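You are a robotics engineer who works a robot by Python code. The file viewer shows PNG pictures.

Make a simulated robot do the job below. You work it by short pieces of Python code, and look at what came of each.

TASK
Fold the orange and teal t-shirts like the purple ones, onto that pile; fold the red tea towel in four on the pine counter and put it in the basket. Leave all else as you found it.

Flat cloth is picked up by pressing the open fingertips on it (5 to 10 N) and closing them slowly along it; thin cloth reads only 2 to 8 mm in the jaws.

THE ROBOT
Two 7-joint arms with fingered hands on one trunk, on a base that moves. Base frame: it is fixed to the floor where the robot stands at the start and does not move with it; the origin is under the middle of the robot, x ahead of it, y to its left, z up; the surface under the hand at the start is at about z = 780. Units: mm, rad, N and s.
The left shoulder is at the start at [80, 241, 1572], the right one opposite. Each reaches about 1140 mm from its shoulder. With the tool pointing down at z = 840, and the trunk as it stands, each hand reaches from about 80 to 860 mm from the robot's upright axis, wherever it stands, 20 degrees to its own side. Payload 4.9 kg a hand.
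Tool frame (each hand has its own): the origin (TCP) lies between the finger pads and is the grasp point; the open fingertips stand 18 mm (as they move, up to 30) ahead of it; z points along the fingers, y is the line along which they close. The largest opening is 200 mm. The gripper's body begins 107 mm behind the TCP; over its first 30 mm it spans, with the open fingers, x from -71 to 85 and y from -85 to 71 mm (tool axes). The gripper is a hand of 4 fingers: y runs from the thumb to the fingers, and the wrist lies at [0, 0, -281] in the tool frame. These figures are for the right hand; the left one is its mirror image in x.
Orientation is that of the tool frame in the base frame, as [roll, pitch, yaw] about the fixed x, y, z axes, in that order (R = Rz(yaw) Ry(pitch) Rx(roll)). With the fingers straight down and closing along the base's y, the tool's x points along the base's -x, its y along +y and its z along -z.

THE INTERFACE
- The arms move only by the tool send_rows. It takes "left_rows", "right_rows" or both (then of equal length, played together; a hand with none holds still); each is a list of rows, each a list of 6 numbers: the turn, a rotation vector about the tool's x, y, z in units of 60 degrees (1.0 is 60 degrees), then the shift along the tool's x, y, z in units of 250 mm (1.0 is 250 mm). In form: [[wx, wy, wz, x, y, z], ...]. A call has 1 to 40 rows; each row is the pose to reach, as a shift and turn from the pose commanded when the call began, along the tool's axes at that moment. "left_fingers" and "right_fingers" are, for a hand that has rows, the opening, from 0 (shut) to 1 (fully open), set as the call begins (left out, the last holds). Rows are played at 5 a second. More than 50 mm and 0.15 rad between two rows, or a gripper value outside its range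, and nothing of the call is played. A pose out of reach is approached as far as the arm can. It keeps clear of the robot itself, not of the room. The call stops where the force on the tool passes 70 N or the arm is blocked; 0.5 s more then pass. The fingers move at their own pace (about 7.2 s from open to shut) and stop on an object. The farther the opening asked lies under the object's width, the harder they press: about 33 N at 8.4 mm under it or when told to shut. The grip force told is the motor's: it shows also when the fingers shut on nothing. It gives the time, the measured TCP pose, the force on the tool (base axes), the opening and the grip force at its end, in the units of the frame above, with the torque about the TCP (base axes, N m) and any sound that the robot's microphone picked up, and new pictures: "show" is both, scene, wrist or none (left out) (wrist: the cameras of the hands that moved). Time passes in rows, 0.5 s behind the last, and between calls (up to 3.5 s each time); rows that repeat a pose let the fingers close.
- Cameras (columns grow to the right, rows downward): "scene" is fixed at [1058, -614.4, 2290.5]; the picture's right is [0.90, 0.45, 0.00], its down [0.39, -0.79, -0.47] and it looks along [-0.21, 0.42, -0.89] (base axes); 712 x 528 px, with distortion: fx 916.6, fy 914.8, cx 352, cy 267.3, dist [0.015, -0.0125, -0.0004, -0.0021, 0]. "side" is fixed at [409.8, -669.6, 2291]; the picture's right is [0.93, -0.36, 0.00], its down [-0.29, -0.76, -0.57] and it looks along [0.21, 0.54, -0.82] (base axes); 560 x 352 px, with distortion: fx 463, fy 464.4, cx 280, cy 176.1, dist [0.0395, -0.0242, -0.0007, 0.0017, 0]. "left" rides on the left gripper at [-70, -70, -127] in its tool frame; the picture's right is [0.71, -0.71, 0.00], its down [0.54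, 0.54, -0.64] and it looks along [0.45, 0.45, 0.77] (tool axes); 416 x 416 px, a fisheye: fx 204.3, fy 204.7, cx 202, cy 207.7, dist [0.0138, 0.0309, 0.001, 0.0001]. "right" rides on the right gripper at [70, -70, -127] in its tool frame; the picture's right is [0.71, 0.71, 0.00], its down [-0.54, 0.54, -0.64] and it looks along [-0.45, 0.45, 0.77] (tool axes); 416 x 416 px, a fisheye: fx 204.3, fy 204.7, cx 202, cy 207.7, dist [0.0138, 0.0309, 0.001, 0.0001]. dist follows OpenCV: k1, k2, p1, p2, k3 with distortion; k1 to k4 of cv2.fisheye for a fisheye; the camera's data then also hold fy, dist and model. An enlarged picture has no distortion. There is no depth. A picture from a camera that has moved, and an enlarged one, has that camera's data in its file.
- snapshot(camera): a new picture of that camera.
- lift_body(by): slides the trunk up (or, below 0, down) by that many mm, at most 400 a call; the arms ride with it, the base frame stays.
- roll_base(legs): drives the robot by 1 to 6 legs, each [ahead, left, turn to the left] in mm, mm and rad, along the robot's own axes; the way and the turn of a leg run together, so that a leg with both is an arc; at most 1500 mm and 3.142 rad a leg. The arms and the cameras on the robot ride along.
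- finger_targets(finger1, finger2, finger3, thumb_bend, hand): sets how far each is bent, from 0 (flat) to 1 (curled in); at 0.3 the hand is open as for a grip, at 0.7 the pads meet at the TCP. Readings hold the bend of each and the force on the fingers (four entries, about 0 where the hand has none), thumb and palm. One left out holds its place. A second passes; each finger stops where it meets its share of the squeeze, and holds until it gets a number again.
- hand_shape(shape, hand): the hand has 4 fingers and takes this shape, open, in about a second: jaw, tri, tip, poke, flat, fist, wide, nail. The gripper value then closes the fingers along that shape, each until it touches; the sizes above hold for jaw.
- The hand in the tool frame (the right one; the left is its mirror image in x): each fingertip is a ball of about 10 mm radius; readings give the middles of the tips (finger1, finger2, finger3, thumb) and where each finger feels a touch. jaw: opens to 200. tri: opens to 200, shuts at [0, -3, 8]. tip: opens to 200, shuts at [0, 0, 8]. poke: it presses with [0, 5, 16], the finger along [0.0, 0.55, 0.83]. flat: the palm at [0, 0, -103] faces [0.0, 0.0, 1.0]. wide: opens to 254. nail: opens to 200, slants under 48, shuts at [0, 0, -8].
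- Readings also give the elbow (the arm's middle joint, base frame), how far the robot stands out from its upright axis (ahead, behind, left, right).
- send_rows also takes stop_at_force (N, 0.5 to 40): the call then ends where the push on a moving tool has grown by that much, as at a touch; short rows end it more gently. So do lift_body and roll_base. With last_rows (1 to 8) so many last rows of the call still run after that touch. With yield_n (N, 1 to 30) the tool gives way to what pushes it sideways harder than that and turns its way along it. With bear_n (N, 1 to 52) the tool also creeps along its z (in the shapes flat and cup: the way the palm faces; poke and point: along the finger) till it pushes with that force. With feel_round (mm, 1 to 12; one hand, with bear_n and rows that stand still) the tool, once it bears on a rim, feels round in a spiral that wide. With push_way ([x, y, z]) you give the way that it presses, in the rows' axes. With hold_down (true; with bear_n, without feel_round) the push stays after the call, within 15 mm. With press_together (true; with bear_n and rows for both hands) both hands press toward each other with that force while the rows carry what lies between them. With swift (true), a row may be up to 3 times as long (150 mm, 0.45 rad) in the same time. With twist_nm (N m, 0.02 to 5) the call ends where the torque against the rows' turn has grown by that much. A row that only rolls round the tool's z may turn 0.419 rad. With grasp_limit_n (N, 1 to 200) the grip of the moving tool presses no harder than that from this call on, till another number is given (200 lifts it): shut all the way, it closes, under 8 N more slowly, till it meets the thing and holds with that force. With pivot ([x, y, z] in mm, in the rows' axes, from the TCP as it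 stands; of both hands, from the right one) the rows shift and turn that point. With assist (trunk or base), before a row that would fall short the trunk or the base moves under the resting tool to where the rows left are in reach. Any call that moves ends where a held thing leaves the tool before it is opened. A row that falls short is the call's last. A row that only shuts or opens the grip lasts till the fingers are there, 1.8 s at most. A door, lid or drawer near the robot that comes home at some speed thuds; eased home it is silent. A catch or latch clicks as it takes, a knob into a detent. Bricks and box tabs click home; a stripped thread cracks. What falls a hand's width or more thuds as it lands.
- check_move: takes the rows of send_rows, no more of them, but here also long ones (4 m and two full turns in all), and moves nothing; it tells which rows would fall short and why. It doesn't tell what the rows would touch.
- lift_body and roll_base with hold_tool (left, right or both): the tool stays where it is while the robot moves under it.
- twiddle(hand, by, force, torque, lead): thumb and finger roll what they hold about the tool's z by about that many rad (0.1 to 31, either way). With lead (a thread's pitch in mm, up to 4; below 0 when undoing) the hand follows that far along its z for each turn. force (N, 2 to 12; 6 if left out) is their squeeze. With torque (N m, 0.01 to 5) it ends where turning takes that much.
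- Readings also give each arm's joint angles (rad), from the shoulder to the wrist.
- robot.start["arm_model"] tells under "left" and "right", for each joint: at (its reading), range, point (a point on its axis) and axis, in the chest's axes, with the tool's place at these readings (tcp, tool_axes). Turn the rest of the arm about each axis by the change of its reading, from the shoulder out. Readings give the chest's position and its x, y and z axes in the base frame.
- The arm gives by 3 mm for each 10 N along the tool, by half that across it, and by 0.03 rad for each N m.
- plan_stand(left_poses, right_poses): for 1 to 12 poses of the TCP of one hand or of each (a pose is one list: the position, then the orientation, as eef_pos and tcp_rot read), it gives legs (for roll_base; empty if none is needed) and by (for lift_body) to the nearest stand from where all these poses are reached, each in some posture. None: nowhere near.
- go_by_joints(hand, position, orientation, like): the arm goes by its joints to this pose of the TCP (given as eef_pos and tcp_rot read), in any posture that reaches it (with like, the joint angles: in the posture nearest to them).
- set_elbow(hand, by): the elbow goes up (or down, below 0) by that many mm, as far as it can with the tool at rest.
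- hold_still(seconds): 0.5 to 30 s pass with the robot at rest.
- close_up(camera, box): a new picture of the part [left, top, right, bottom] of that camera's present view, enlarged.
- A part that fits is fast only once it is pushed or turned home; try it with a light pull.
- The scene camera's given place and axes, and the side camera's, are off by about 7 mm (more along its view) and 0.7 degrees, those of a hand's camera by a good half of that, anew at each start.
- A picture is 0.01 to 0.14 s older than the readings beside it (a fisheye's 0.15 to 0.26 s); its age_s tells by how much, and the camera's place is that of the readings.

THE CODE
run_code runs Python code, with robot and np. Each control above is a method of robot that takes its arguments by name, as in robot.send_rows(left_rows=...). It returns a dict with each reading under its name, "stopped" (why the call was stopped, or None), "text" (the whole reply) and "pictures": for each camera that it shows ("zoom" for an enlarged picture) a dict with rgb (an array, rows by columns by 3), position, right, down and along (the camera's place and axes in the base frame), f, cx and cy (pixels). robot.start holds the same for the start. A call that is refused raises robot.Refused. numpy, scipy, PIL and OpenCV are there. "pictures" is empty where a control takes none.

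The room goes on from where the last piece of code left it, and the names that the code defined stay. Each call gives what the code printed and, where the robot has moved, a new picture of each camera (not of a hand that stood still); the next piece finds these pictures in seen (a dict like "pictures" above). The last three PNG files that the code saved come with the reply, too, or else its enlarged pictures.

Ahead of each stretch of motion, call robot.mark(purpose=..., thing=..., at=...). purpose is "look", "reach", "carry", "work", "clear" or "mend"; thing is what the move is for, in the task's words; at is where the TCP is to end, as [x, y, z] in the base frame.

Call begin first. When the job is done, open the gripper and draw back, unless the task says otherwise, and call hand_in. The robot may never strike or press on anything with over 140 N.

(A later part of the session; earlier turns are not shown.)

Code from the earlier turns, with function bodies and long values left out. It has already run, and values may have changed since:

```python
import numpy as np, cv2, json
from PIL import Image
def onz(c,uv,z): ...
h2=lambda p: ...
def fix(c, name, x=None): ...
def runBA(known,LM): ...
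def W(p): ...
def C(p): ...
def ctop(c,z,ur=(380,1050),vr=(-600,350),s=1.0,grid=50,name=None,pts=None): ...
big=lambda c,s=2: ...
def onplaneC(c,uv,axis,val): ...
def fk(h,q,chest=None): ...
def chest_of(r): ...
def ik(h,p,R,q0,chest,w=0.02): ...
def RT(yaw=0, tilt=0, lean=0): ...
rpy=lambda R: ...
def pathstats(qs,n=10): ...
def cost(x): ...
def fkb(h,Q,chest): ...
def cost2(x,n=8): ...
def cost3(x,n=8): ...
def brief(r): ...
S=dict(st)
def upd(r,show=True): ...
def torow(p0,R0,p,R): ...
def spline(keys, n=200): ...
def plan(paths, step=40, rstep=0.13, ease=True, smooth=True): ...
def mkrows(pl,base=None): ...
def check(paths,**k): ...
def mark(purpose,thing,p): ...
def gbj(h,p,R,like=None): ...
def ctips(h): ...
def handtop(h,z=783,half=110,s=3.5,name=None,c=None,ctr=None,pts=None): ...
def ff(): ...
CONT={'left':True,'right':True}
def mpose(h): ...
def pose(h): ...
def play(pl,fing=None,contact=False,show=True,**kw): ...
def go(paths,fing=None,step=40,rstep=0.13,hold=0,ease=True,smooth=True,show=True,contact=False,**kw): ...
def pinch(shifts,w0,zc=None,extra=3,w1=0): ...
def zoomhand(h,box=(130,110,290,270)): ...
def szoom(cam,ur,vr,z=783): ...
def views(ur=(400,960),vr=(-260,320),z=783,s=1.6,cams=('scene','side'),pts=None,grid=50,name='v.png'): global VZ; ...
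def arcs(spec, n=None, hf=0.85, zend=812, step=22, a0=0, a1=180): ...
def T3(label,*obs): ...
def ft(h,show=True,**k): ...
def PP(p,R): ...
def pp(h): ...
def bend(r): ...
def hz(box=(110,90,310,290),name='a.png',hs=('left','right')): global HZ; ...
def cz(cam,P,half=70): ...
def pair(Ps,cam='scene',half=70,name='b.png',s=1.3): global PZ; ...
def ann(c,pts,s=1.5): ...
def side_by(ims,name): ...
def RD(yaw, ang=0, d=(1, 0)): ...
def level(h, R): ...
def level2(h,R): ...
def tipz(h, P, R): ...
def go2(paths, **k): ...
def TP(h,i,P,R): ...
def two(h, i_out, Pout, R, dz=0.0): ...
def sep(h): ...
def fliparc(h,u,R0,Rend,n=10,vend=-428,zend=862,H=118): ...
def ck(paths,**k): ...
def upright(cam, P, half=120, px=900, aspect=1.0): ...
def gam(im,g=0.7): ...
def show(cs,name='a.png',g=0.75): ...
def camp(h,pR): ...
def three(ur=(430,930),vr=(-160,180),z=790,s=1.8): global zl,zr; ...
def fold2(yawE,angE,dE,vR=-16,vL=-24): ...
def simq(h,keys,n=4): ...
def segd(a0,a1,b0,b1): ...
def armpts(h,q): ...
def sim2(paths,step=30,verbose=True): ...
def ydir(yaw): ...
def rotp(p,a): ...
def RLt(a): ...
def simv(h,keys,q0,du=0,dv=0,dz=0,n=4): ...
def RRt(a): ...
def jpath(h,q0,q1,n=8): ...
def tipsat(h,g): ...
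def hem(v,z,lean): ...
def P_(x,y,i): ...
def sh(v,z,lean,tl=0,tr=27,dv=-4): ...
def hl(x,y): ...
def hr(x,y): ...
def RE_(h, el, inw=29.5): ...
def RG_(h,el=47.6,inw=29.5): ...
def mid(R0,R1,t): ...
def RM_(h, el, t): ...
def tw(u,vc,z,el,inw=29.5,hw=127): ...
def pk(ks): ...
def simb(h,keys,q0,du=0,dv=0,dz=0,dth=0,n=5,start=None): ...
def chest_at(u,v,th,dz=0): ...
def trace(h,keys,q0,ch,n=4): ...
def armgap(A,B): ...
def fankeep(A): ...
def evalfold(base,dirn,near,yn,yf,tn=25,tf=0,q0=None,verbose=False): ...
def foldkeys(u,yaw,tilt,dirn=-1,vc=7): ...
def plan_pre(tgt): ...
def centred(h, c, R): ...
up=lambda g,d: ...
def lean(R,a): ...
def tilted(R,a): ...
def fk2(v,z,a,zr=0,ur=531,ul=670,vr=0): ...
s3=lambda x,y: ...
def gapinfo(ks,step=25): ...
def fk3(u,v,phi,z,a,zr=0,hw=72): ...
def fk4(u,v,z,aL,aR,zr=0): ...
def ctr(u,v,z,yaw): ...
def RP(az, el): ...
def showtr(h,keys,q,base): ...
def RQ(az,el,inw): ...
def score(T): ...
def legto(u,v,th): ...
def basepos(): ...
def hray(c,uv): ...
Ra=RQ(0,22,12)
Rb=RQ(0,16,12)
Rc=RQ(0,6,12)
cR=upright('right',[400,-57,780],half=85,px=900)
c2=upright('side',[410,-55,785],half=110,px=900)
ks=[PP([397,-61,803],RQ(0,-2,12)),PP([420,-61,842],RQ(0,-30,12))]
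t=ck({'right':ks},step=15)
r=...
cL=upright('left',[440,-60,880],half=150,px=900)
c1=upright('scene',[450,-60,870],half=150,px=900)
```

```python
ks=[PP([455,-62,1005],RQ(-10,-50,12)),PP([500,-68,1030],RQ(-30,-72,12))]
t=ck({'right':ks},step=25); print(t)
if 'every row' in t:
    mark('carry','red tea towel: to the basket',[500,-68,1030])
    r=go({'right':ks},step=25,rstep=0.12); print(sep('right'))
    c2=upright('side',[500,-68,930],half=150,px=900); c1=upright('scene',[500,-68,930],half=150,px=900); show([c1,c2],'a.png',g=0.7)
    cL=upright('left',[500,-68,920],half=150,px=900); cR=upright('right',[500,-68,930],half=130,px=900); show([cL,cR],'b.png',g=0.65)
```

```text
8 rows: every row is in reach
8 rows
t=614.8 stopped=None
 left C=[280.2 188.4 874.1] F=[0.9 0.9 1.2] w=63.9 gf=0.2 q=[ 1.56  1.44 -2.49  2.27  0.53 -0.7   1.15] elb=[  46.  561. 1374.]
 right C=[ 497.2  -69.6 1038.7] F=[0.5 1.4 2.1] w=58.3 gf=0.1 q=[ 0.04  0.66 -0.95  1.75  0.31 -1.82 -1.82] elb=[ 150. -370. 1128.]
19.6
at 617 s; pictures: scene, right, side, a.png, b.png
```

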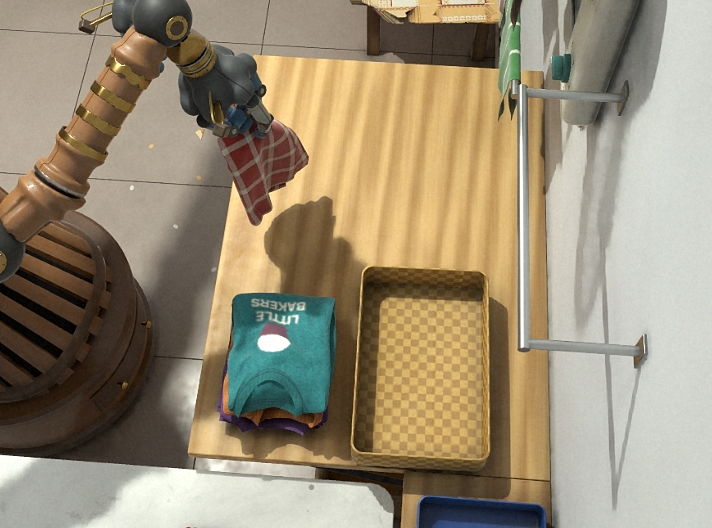

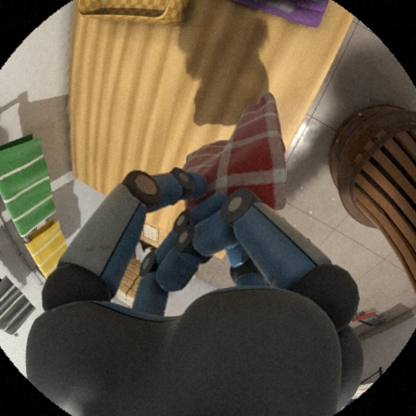

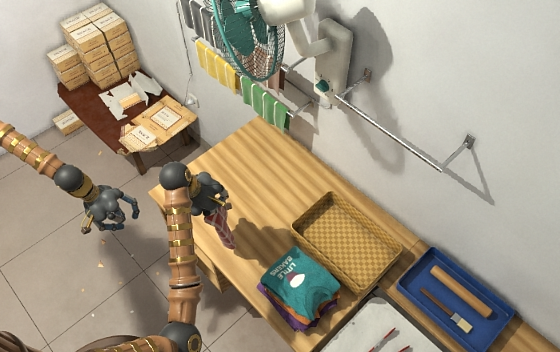

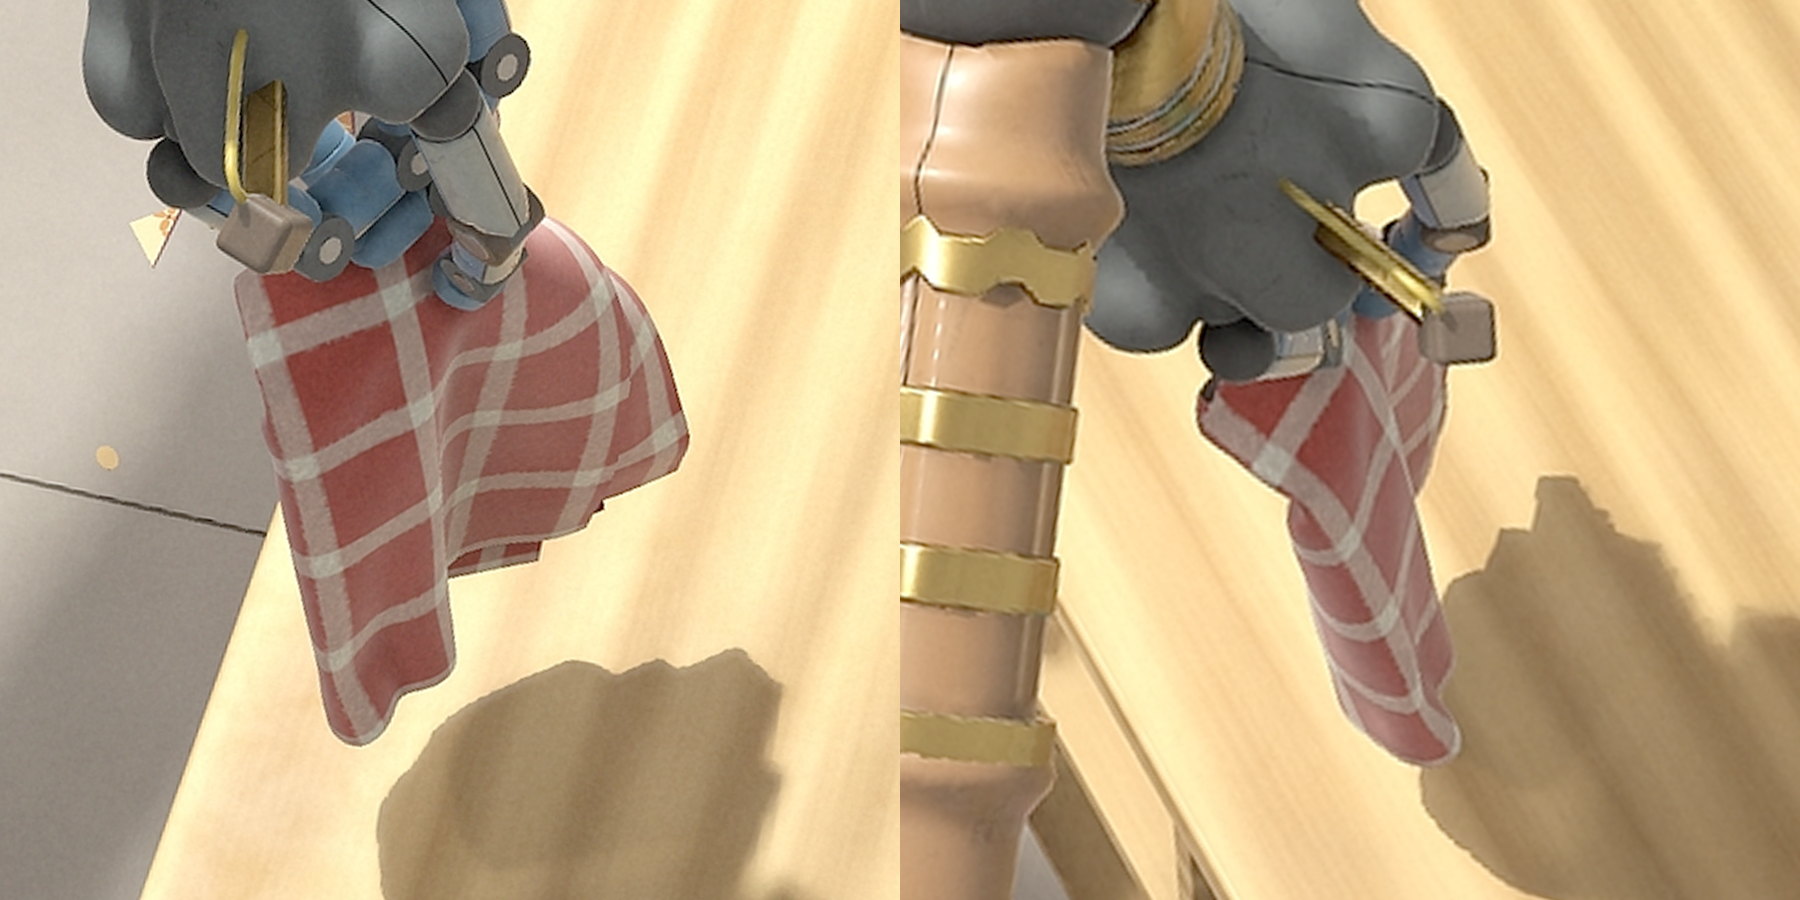

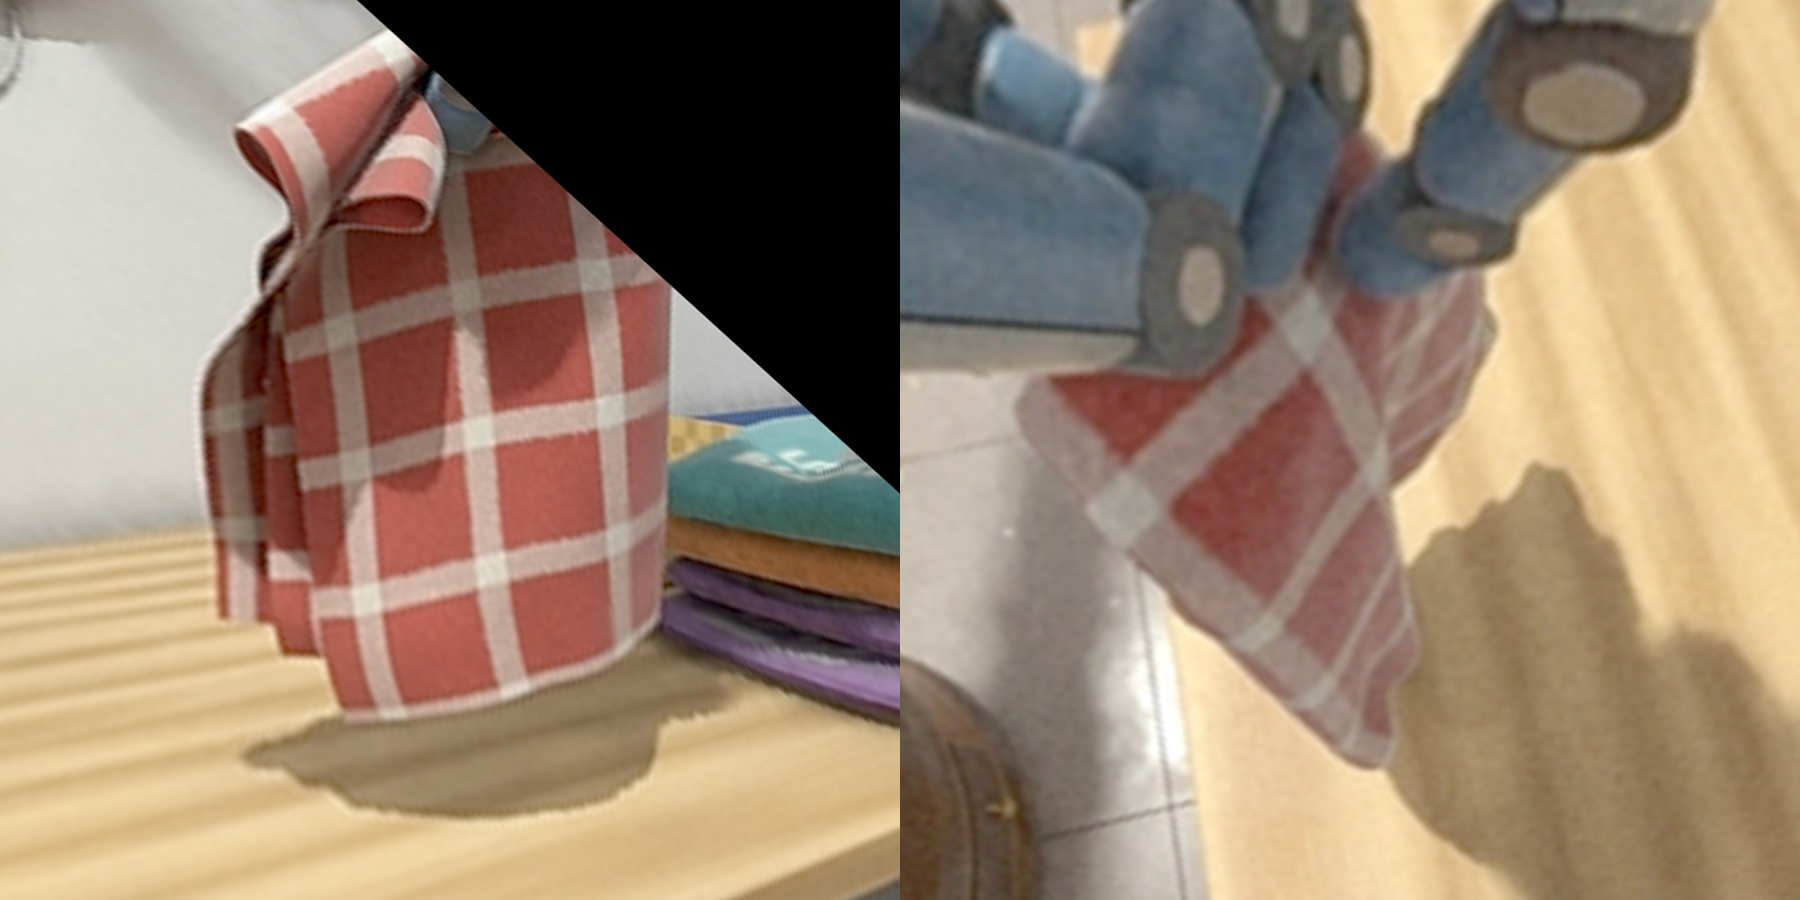

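```python
ks=[PP([590,-63,1005],RQ(-8,-66,12)),PP([640,-61,980],RQ(0,-60,12)),PP([590,-61,964],RQ(0,-56,12)),PP([520,-61,934],RQ(0,-46,12)),PP([450,-61,875],RQ(0,-32,12)),PP([410,-61,820],RQ(0,-16,12)),PP([397,-61,790],RQ(0,-6,12))]
print(ck({'right':ks},step=22))
qR=np.array(S['right_joint angles']); q=showtr('right',ks,qR,(*basepos(),0))
qL=np.array(S['left_joint angles']); q=showtr('left',[PP([430,130,890],RT(-135,8,-5)),PP([565,-44,850],RT(-180,0,0)),PP([565,-44,792],RT(-180,0,0))],qL,(*basepos(),0))
```

```text
25 rows: every row is in reach
[ 587.  -64. 1012.] [ 0.07  0.76 -0.98  1.5   0.44 -1.49 -2.25] 0.0 elb [ 178. -384. 1158.] wr [ 468. -106. 1263.]
[636. -63. 987.] [ 0.07  0.78 -1.    1.36  0.46 -1.27 -2.43] 0.0 elb [ 184. -385. 1166.] wr [ 499. -121. 1225.]
[586. -63. 970.] [ 0.17  0.64 -1.07  1.55  0.31 -1.27 -2.39] 0.0 elb [ 134. -400. 1121.] wr [ 432. -121. 1198.]
[515. -63. 940.] [ 0.36  0.36 -1.23  1.76 -0.01 -1.16 -2.43] 0.0 elb [  22. -394. 1054.] wr [ 324. -121. 1137.]
[443. -63. 879.] [ 0.5  -0.21 -1.04  1.77 -0.31 -0.65 -2.85] 0.0 elb [-178. -267. 1026.] wr [ 210. -121. 1025.]
[402. -63. 822.] [ 0.53 -0.4  -0.88  1.55 -0.46 -0.   -2.93] 0.0 elb [-237. -218. 1045.] wr [ 139. -121.  898.]
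[389. -63. 791.] [ 0.73 -0.44 -0.91  1.31 -0.53  0.4  -2.99] 0.0 elb [-221. -189. 1051.] wr [ 116. -121.  819.]
[429. 131. 898.] [ 0.91  1.67 -2.42  1.99  1.07 -0.66  0.7 ] 0.0 elb [ 289.  417. 1480.] wr [ 390.  155. 1175.]
[565. -44. 858.] [ 0.44  1.47 -2.26  1.33  1.65 -0.88 -0.5 ] 0.0 elb [ 376.  218. 1398.] wr [ 565.  -44. 1139.]
[565. -44. 800.] [ 0.4   1.37 -2.28  1.2   1.63 -0.84 -0.54] 0.0 elb [ 369.  200. 1353.] wr [ 565.  -44. 1081.]
at 617 s; pictures: scene, side
```

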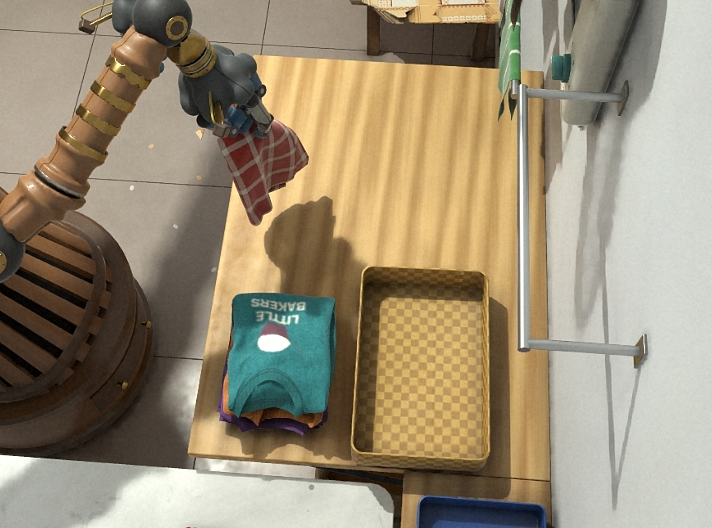

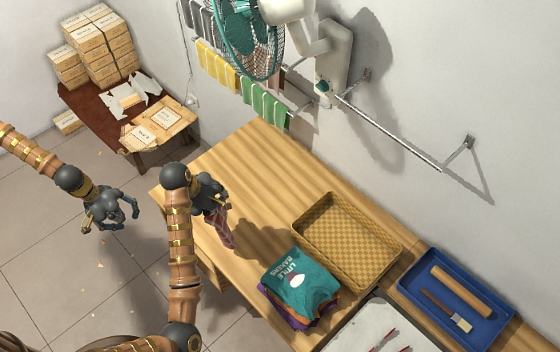

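```python
import inspect
cs=[fix(robot.snapshot(camera=c)['pictures'][c],c) for c in ('scene','side','right','left')]
Image.fromarray(cs[0]['rgb']).resize((1424,1056),Image.LANCZOS).save('a.png')
a=upright('scene',[500,-68,930],half=170,px=700); b=upright('side',[500,-68,930],half=170,px=700)
show([a,b],'b.png')
Image.fromarray(np.hstack([gam(cv2.resize(cs[2]['rgb'],(800,800),interpolation=cv2.INTER_CUBIC),0.75),gam(cv2.resize(cs[3]['rgb'],(800,800),interpolation=cv2.INTER_CUBIC),0.75)])).save('c.png')
print(S['right_bend'],S['right_fingertips'],mpose('right'))
```

```text
[1.0, 0.68, 0.88, 0.71] [[-26.8, 0.2, -61.8], [0.2, 12.5, 8.7], [16.8, 0.0, -32.2], [0.6, -6.9, 6.3]] (array([ 497.16333686,  -69.62030223, 1038.7       ]), array([[-0.43342814, -0.82332975,  0.36642621],
       [-0.87967636,  0.47483957,  0.02639839],
       [-0.19572824, -0.31089467, -0.93007256]]))
at 617 s; pictures: a.png, b.png, c.png
```

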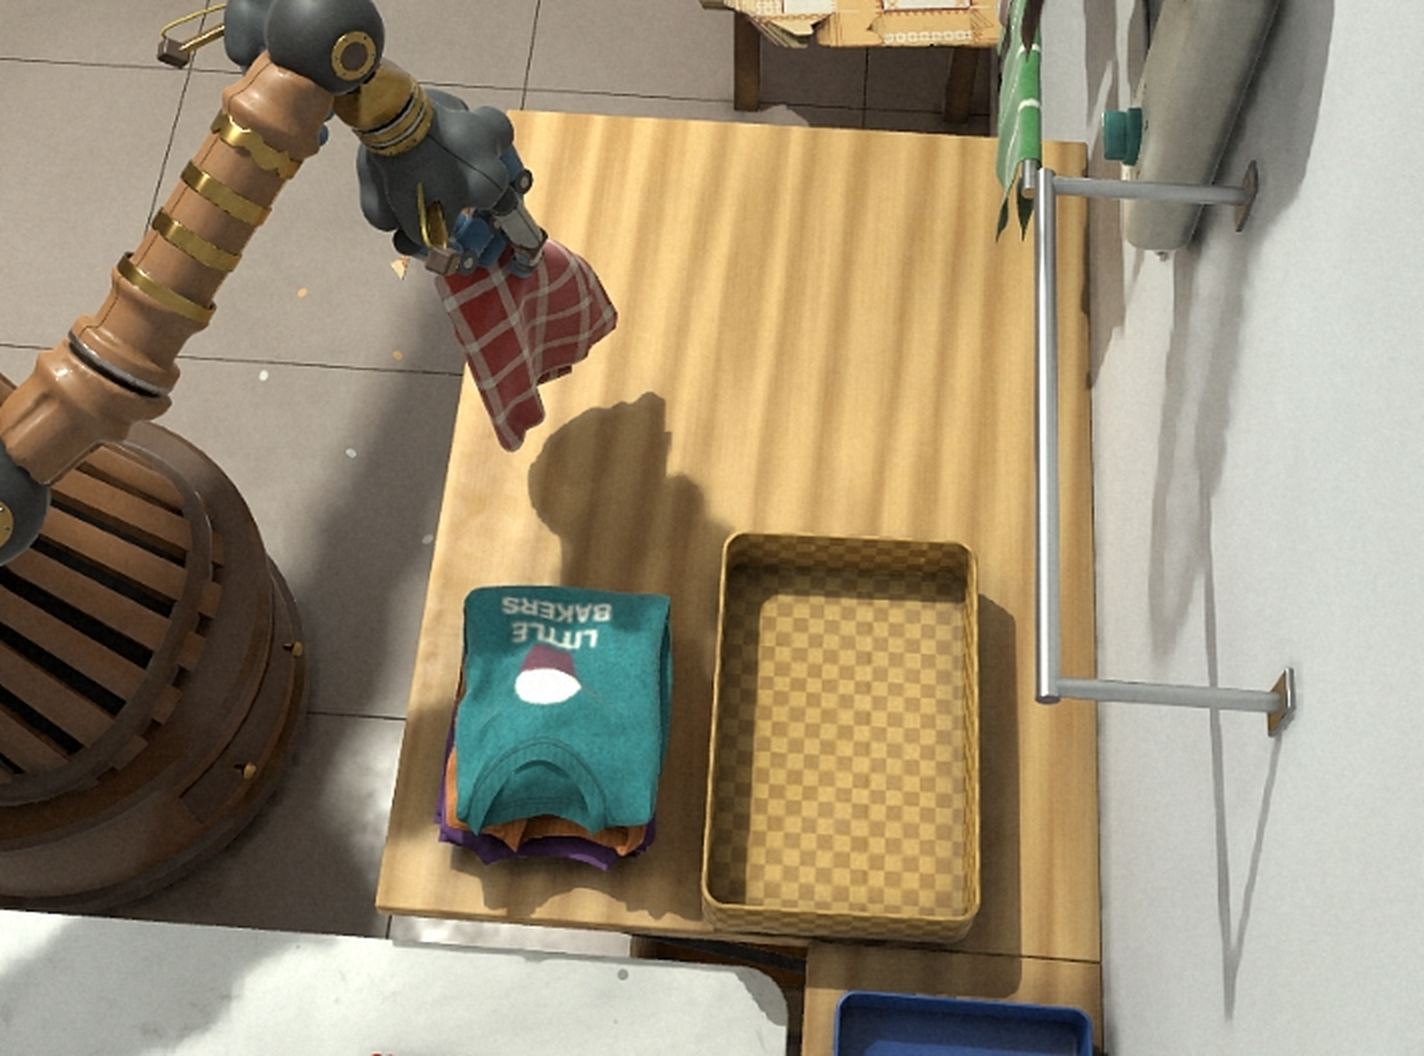

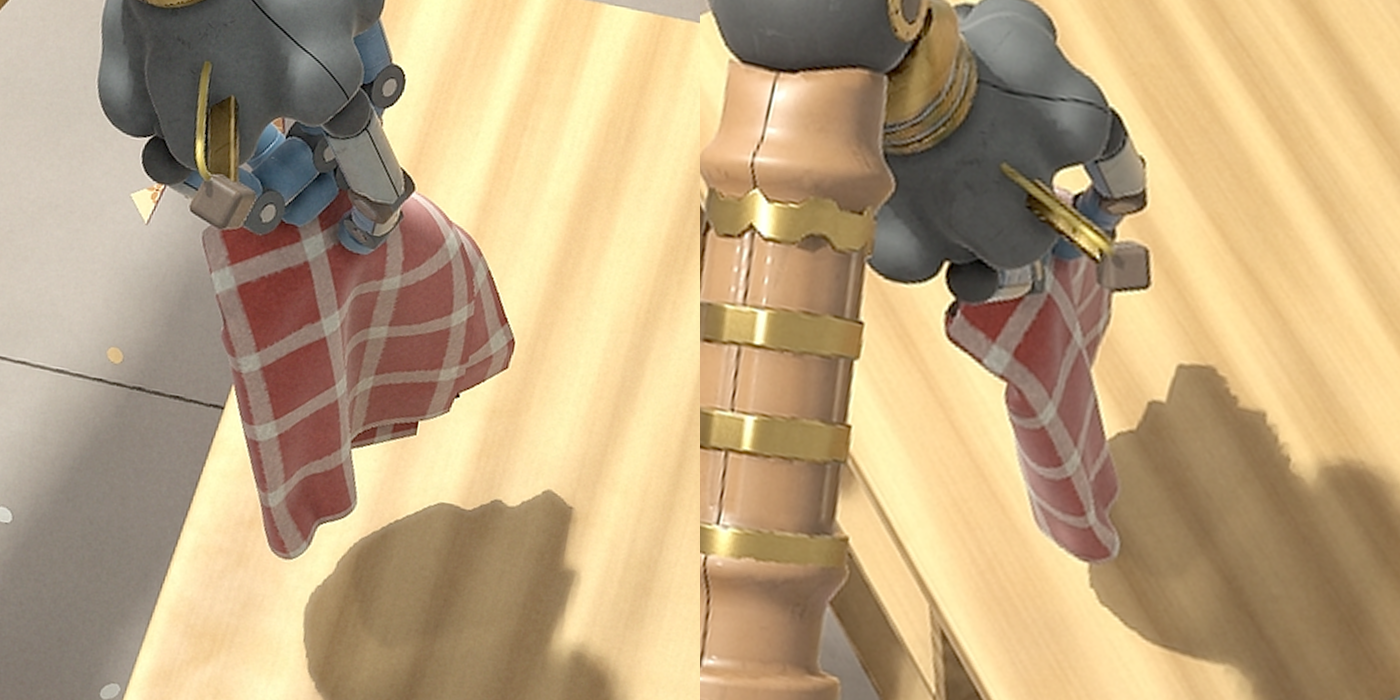

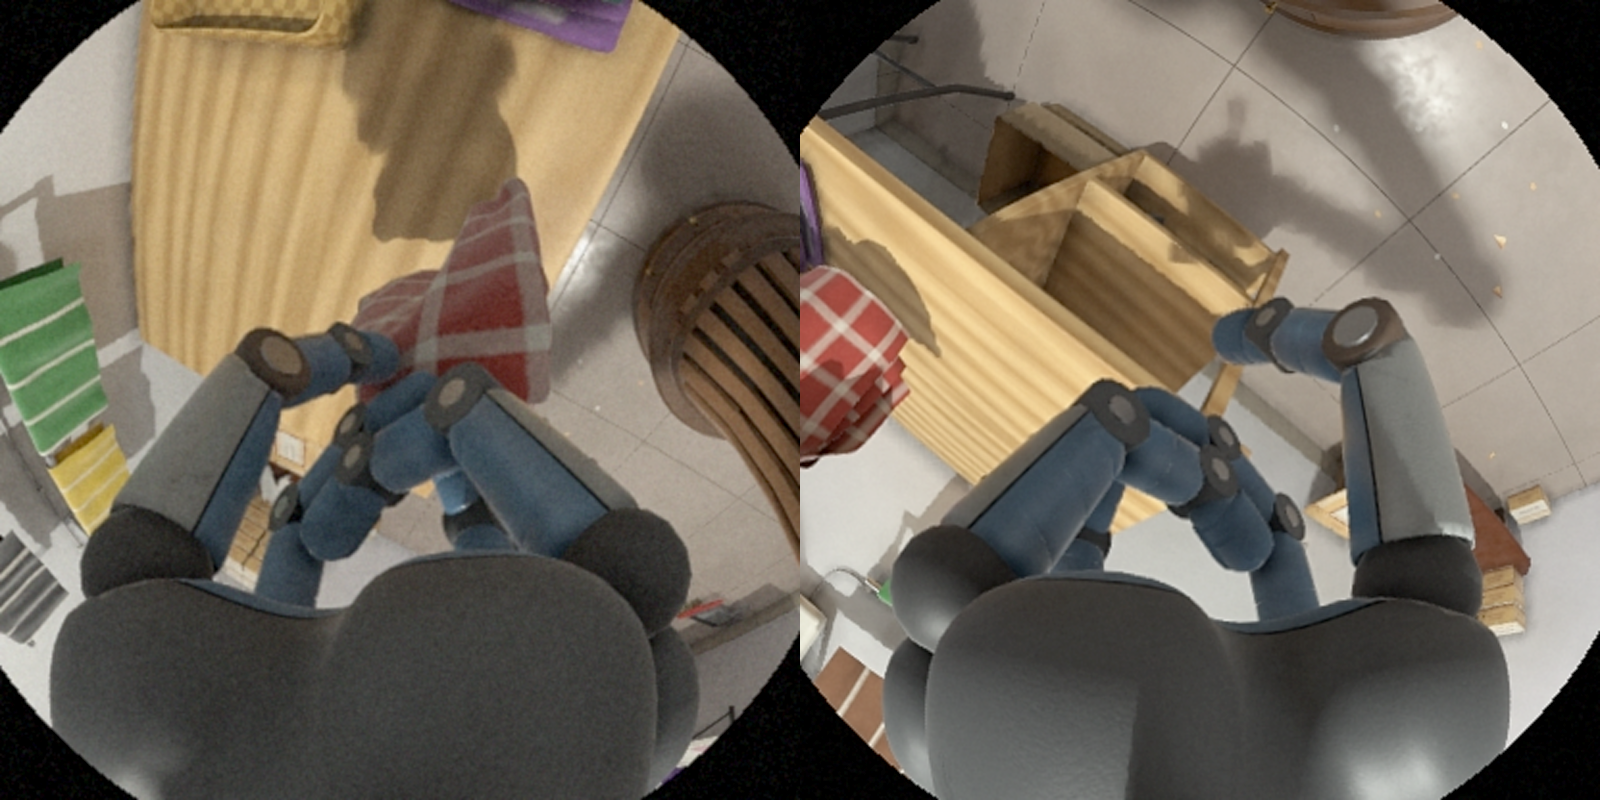

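```python
a=upright('left',[520,-30,930],half=150,px=800)
b=upright('scene',[530,-50,900],half=110,px=800)
show([a,b],'b.png')
```

```text
at 617 s; pictures: b.png
```

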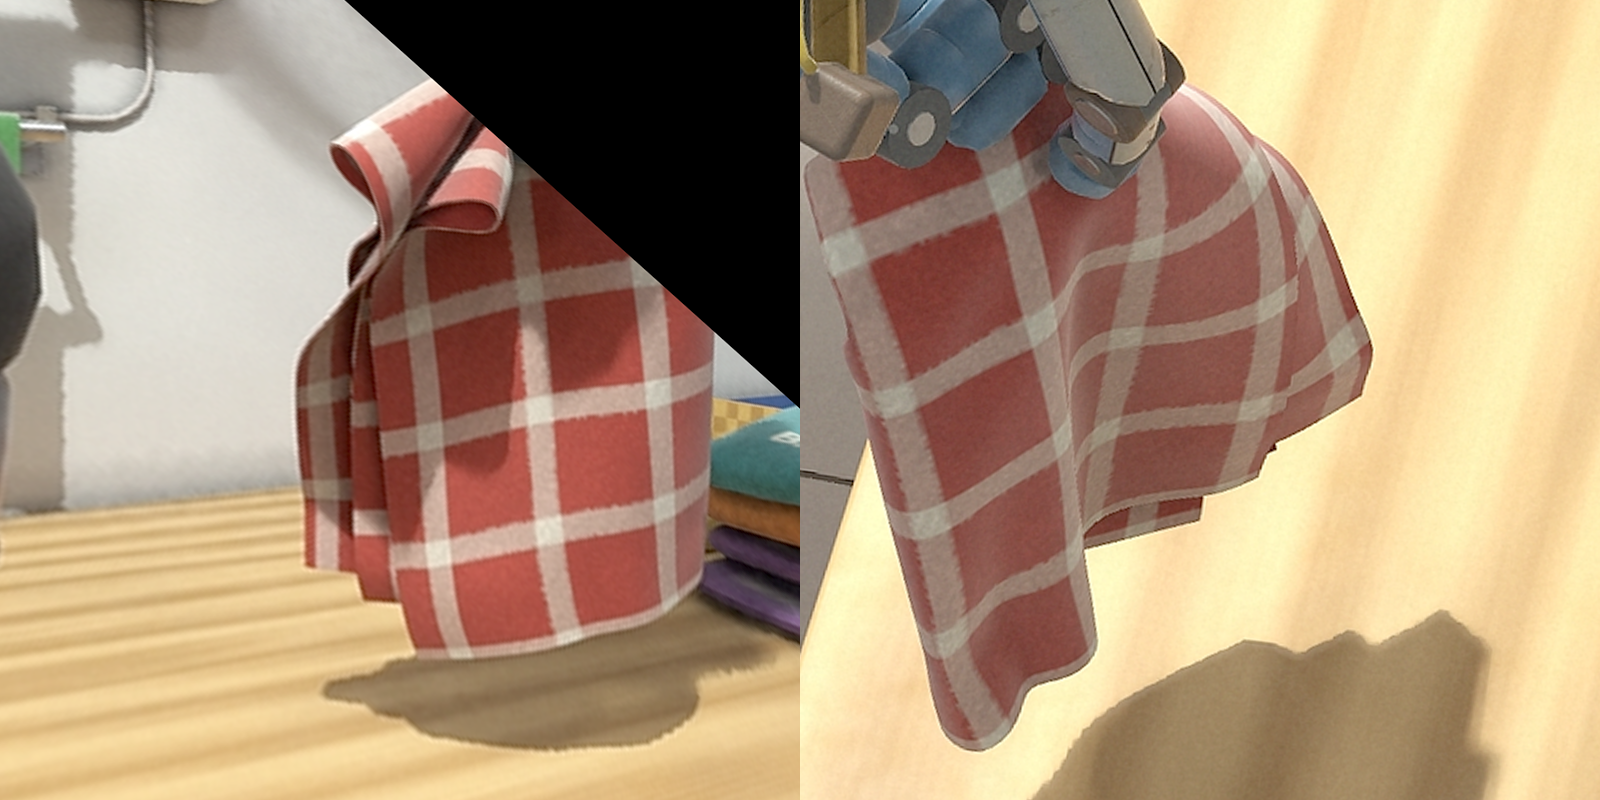

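```python
print(basepos(), S['robot x, y, heading'], [k for k in S.keys()])
print({k:S[k] for k in S if 'stand' in k or 'chest' in k or 'reach' in k or 'out' in k})
```

```text
[-179.4  -90.6  -10. ] [-131.2, -152.2, 0.217] ['stopped', 'text', 't', 'left_eef_pos', 'left_tcp_rot', 'left_wrist_force', 'left_wrist_torque', 'left_gripper_width', 'left_gripper_force', 'left_shape', 'left_bend', 'left_finger forces', 'left_fingertips', 'left_joint angles', 'left_elbow', 'right_eef_pos', 'right_tcp_rot', 'right_wrist_force', 'right_wrist_torque', 'right_gripper_width', 'right_gripper_force', 'right_shape', 'right_bend', 'right_finger forces', 'right_fingertips', 'right_joint angles', 'right_elbow', 'trunk travel left (down, up)', 'robot x, y, heading', 'stands out', 'chest position', 'chest axes', 'pictures', 'arm_model', 'left_mean force', 'right_mean force', "left joints allow a turn about the tool's z of", "right joints allow a turn about the tool's z of", 'stopped in row 4 (left hand)', 'stopped in row 5 (left hand)', 'stopped in row 4 (right hand)', 'stopped in row 3 (right hand)', 'stopped in row 3 (left hand)', 'left_touch', 'right_touch', 'stopped in row 2 (right hand)']
{'stands out': [710.0, 300.0, 760.0, 320.0], 'chest position': [-128.3, -146.1, 1467.2], 'chest axes': [[0.9768, 0.2143, -0.0033], [-0.2143, 0.9768, -0.0025], [0.0027, 0.0031, 1.0]], "left joints allow a turn about the tool's z of": [4.363, -2.269], "right joints allow a turn about the tool's z of": [5.411, -2.094]}
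at 617 s; pictures: none, as the robot has not moved
```

```python
print([ (np.round(j['range'],2)) for j in robot.start['arm_model']['right']['joints']] if 'joints' in robot.start['arm_model']['right'] else robot.start['arm_model']['right'])
U=785
kb=[PP([760,-150,1085],RQ(-45,-58,12)),PP([U,-400,1075],RQ(-70,-62,12)),PP([U,-580,1055],RQ(-90,-70,12)),PP([U,-570,1005],RQ(-90,-72,12)),PP([U,-470,930],RQ(-90,-70,12)),PP([U,-400,870],RQ(-90,-67,12)),PP([U,-325,815],RQ(-90,-62,12))]
for st in [(65,-90,-10),(65,-130,-15),(65,-130,-10),(65,-160,-10)]:
    print(st); showtr('right',kb,S['right_joint angles'],st+(0,))
# rail extents
c=fix(robot.snapshot(camera='scene')['pictures']['scene'],'scene')
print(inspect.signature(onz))
```

```text
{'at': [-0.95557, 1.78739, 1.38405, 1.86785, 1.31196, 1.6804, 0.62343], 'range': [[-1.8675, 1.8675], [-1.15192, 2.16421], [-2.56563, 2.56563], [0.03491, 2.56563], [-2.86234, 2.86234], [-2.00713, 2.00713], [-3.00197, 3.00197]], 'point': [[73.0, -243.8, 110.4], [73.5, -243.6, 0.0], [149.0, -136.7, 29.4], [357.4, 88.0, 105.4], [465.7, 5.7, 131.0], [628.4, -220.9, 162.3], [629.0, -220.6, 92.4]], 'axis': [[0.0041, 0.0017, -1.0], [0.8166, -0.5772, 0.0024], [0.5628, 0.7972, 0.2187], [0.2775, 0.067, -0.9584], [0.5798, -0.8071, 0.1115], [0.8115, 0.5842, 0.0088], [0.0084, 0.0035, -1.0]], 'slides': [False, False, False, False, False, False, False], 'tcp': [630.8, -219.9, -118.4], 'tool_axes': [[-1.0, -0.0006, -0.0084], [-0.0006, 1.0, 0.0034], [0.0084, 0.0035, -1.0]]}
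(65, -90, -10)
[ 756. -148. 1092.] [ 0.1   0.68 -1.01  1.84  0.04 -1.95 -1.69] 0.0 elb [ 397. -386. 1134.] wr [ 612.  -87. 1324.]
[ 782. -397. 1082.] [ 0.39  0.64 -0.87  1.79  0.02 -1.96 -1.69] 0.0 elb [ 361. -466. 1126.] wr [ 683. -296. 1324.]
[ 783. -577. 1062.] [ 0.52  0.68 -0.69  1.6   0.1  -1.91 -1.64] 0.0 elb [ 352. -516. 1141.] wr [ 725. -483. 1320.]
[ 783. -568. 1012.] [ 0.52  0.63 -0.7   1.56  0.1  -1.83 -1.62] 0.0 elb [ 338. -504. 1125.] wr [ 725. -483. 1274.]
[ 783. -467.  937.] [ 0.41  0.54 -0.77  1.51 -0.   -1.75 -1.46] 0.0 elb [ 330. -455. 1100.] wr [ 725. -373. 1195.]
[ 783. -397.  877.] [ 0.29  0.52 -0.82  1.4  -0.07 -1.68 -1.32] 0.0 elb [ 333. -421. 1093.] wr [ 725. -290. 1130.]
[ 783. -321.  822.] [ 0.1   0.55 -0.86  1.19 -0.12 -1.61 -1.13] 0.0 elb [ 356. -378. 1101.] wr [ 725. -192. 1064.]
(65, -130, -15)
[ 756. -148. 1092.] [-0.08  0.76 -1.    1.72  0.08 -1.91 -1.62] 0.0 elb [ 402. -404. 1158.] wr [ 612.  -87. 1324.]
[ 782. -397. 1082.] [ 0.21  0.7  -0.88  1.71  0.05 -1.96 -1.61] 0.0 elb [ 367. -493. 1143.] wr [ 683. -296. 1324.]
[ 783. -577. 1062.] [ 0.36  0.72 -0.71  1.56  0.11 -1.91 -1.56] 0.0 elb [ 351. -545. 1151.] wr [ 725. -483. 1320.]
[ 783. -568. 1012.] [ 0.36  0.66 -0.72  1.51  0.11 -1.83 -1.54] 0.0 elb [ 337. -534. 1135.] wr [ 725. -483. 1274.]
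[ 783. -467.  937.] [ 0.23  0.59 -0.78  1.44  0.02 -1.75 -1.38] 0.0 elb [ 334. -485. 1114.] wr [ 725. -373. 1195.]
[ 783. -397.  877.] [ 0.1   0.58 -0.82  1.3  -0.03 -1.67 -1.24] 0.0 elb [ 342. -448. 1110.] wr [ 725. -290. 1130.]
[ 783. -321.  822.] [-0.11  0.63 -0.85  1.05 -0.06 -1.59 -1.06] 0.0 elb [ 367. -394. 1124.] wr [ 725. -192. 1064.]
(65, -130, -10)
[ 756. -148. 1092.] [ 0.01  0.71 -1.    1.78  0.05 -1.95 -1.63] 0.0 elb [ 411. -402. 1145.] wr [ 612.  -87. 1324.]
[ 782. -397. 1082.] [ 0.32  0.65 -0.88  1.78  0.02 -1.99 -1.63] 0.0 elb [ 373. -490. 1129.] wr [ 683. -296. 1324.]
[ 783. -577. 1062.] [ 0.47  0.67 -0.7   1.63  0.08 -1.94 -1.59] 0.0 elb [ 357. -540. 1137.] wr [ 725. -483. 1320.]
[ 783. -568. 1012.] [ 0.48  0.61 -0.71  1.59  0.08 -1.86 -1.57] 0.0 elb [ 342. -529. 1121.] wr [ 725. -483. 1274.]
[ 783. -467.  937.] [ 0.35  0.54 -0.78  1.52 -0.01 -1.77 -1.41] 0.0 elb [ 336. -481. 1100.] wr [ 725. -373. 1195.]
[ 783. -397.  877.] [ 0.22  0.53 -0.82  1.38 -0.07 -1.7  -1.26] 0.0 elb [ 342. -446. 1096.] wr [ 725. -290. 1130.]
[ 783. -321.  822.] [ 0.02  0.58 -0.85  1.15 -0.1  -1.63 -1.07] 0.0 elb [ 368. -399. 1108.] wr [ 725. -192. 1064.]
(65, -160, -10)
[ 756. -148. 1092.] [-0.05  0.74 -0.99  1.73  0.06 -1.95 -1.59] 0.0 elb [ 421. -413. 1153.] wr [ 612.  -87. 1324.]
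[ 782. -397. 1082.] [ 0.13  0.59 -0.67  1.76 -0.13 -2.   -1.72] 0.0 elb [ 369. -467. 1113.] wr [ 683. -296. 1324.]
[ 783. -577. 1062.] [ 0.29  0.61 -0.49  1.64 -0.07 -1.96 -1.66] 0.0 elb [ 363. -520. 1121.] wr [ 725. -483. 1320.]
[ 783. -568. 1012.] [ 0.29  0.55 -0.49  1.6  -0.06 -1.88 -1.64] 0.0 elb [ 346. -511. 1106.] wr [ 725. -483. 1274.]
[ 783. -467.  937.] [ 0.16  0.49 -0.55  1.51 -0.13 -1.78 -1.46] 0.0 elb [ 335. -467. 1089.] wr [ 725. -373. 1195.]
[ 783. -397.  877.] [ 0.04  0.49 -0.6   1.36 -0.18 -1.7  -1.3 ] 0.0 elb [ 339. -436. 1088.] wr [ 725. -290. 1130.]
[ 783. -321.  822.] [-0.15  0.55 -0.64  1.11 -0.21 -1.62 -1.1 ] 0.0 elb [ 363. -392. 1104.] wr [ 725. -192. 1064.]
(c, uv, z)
at 617 s; pictures: none, as the robot has not moved
```

```python
mark('carry','red tea towel',[785,-325,815])
leg=legto(62,-90,-10); print(leg)
r=upd(robot.roll_base(legs=[leg])); CONT['left']=CONT['right']=False
print(basepos(), pp('right') if callable(pp) else '')
a=upright('scene',[745,-68,930],half=170,px=700); b=upright('side',[745,-68,930],half=170,px=700)
show([a,b],'b.png')
```

```text
[237.58353136451618, 42.52031178844865, 0.00011895894809460517]
t=619.3 stopped=None
 left C=[516.6 191.6 874. ] F=[-0.5 -0.8  1.2] w=63.9 gf=0.0 q=[ 1.56  1.44 -2.49  2.27  0.53 -0.7   1.15] elb=[ 280.  564. 1374.]
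 right C=[ 735.4  -65.4 1038.3] F=[ 0.3 -0.2  2.6] w=58.3 gf=0.1 q=[ 0.04  0.66 -0.95  1.75  0.31 -1.82 -1.82] elb=[ 389. -367. 1128.]
[ 60.9 -83.4  -9.8] [ 738.32763628  -65.20284407 1030.85941954]
at 620 s; pictures: scene, right, left, side, b.png
```

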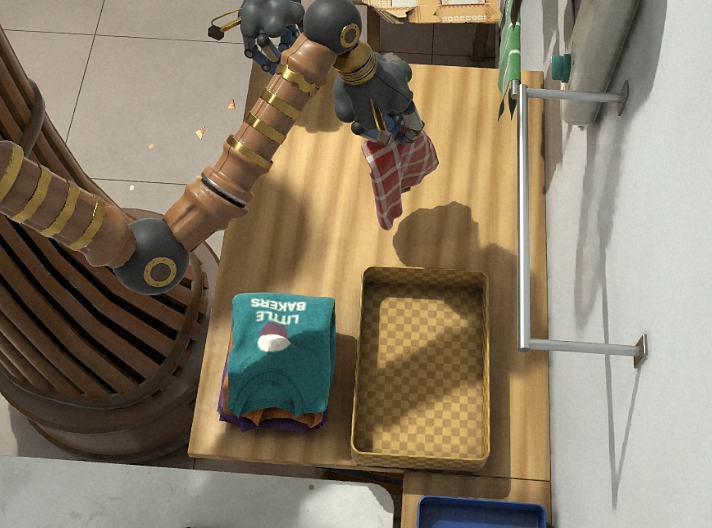

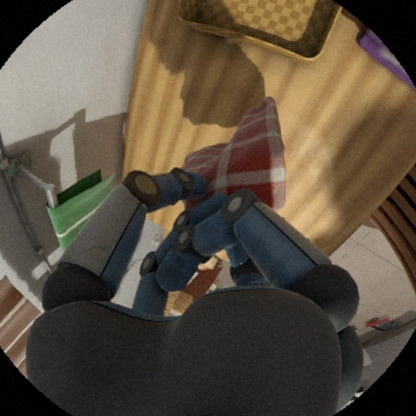

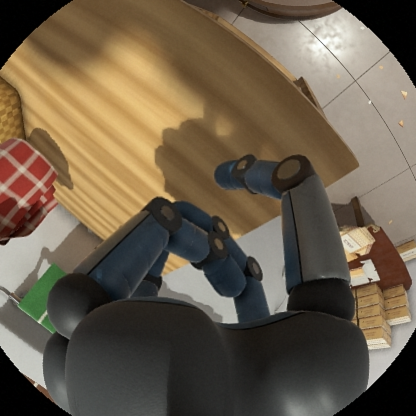

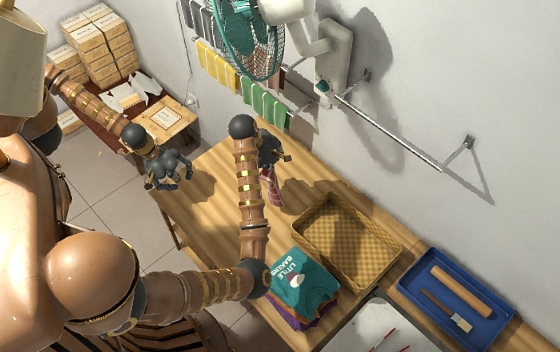

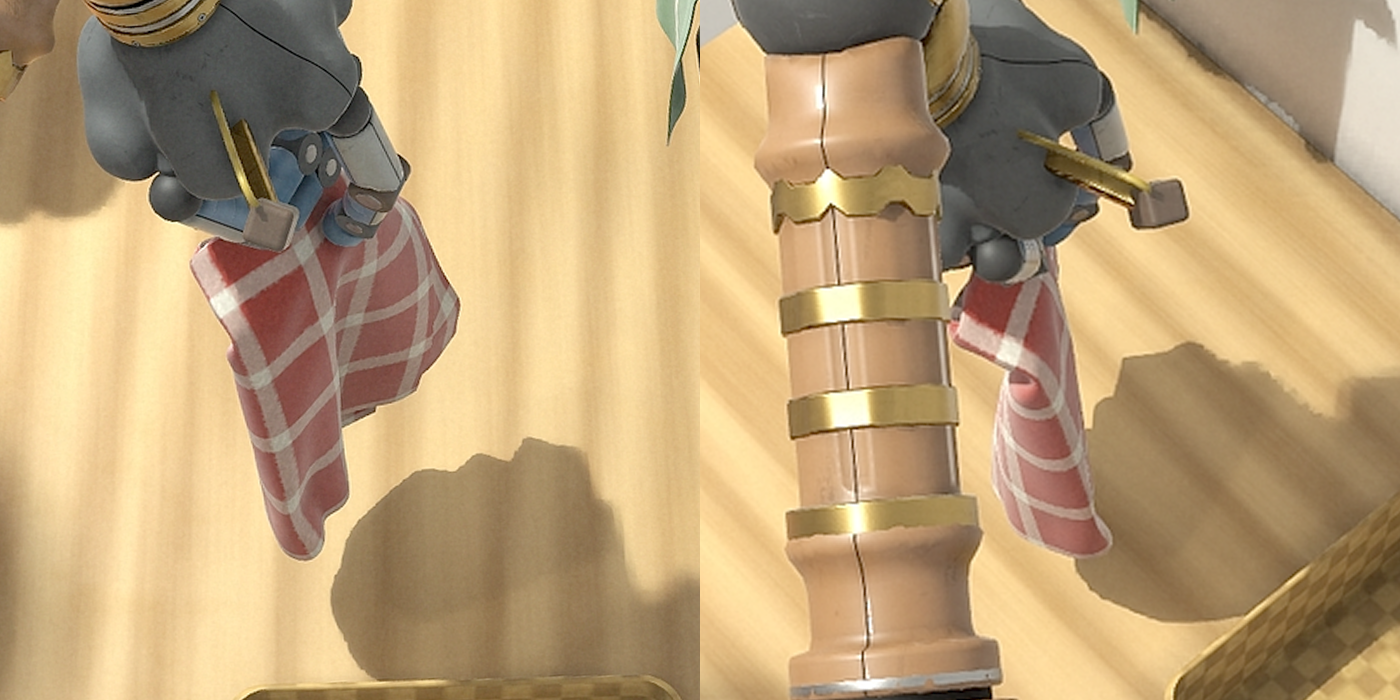

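```python
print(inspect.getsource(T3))
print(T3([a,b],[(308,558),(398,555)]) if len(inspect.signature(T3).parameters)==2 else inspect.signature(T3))
views((640,1020),(-700,-160),857,1.7)
```

```text
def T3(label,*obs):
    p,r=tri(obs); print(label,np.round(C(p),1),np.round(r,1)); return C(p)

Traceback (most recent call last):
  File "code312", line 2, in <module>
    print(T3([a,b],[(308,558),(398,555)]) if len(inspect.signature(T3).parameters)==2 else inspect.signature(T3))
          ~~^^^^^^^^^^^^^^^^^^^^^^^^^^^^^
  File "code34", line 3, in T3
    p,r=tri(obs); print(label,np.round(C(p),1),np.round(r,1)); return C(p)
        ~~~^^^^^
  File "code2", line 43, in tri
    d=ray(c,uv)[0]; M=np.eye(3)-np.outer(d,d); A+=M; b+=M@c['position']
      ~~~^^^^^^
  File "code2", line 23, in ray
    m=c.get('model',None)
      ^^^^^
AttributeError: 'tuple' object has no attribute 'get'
at 620 s; pictures: none, as the robot has not moved
```

```python
T3('hem crease corner',(a,(308,558)),(b,(398,555)))
views((640,1020),(-700,-160),857,1.7)
```

```text
hem crease corner [ 723.6 -129.1  835.8] [0.8 0.8]
at 622 s; pictures: v.png
```

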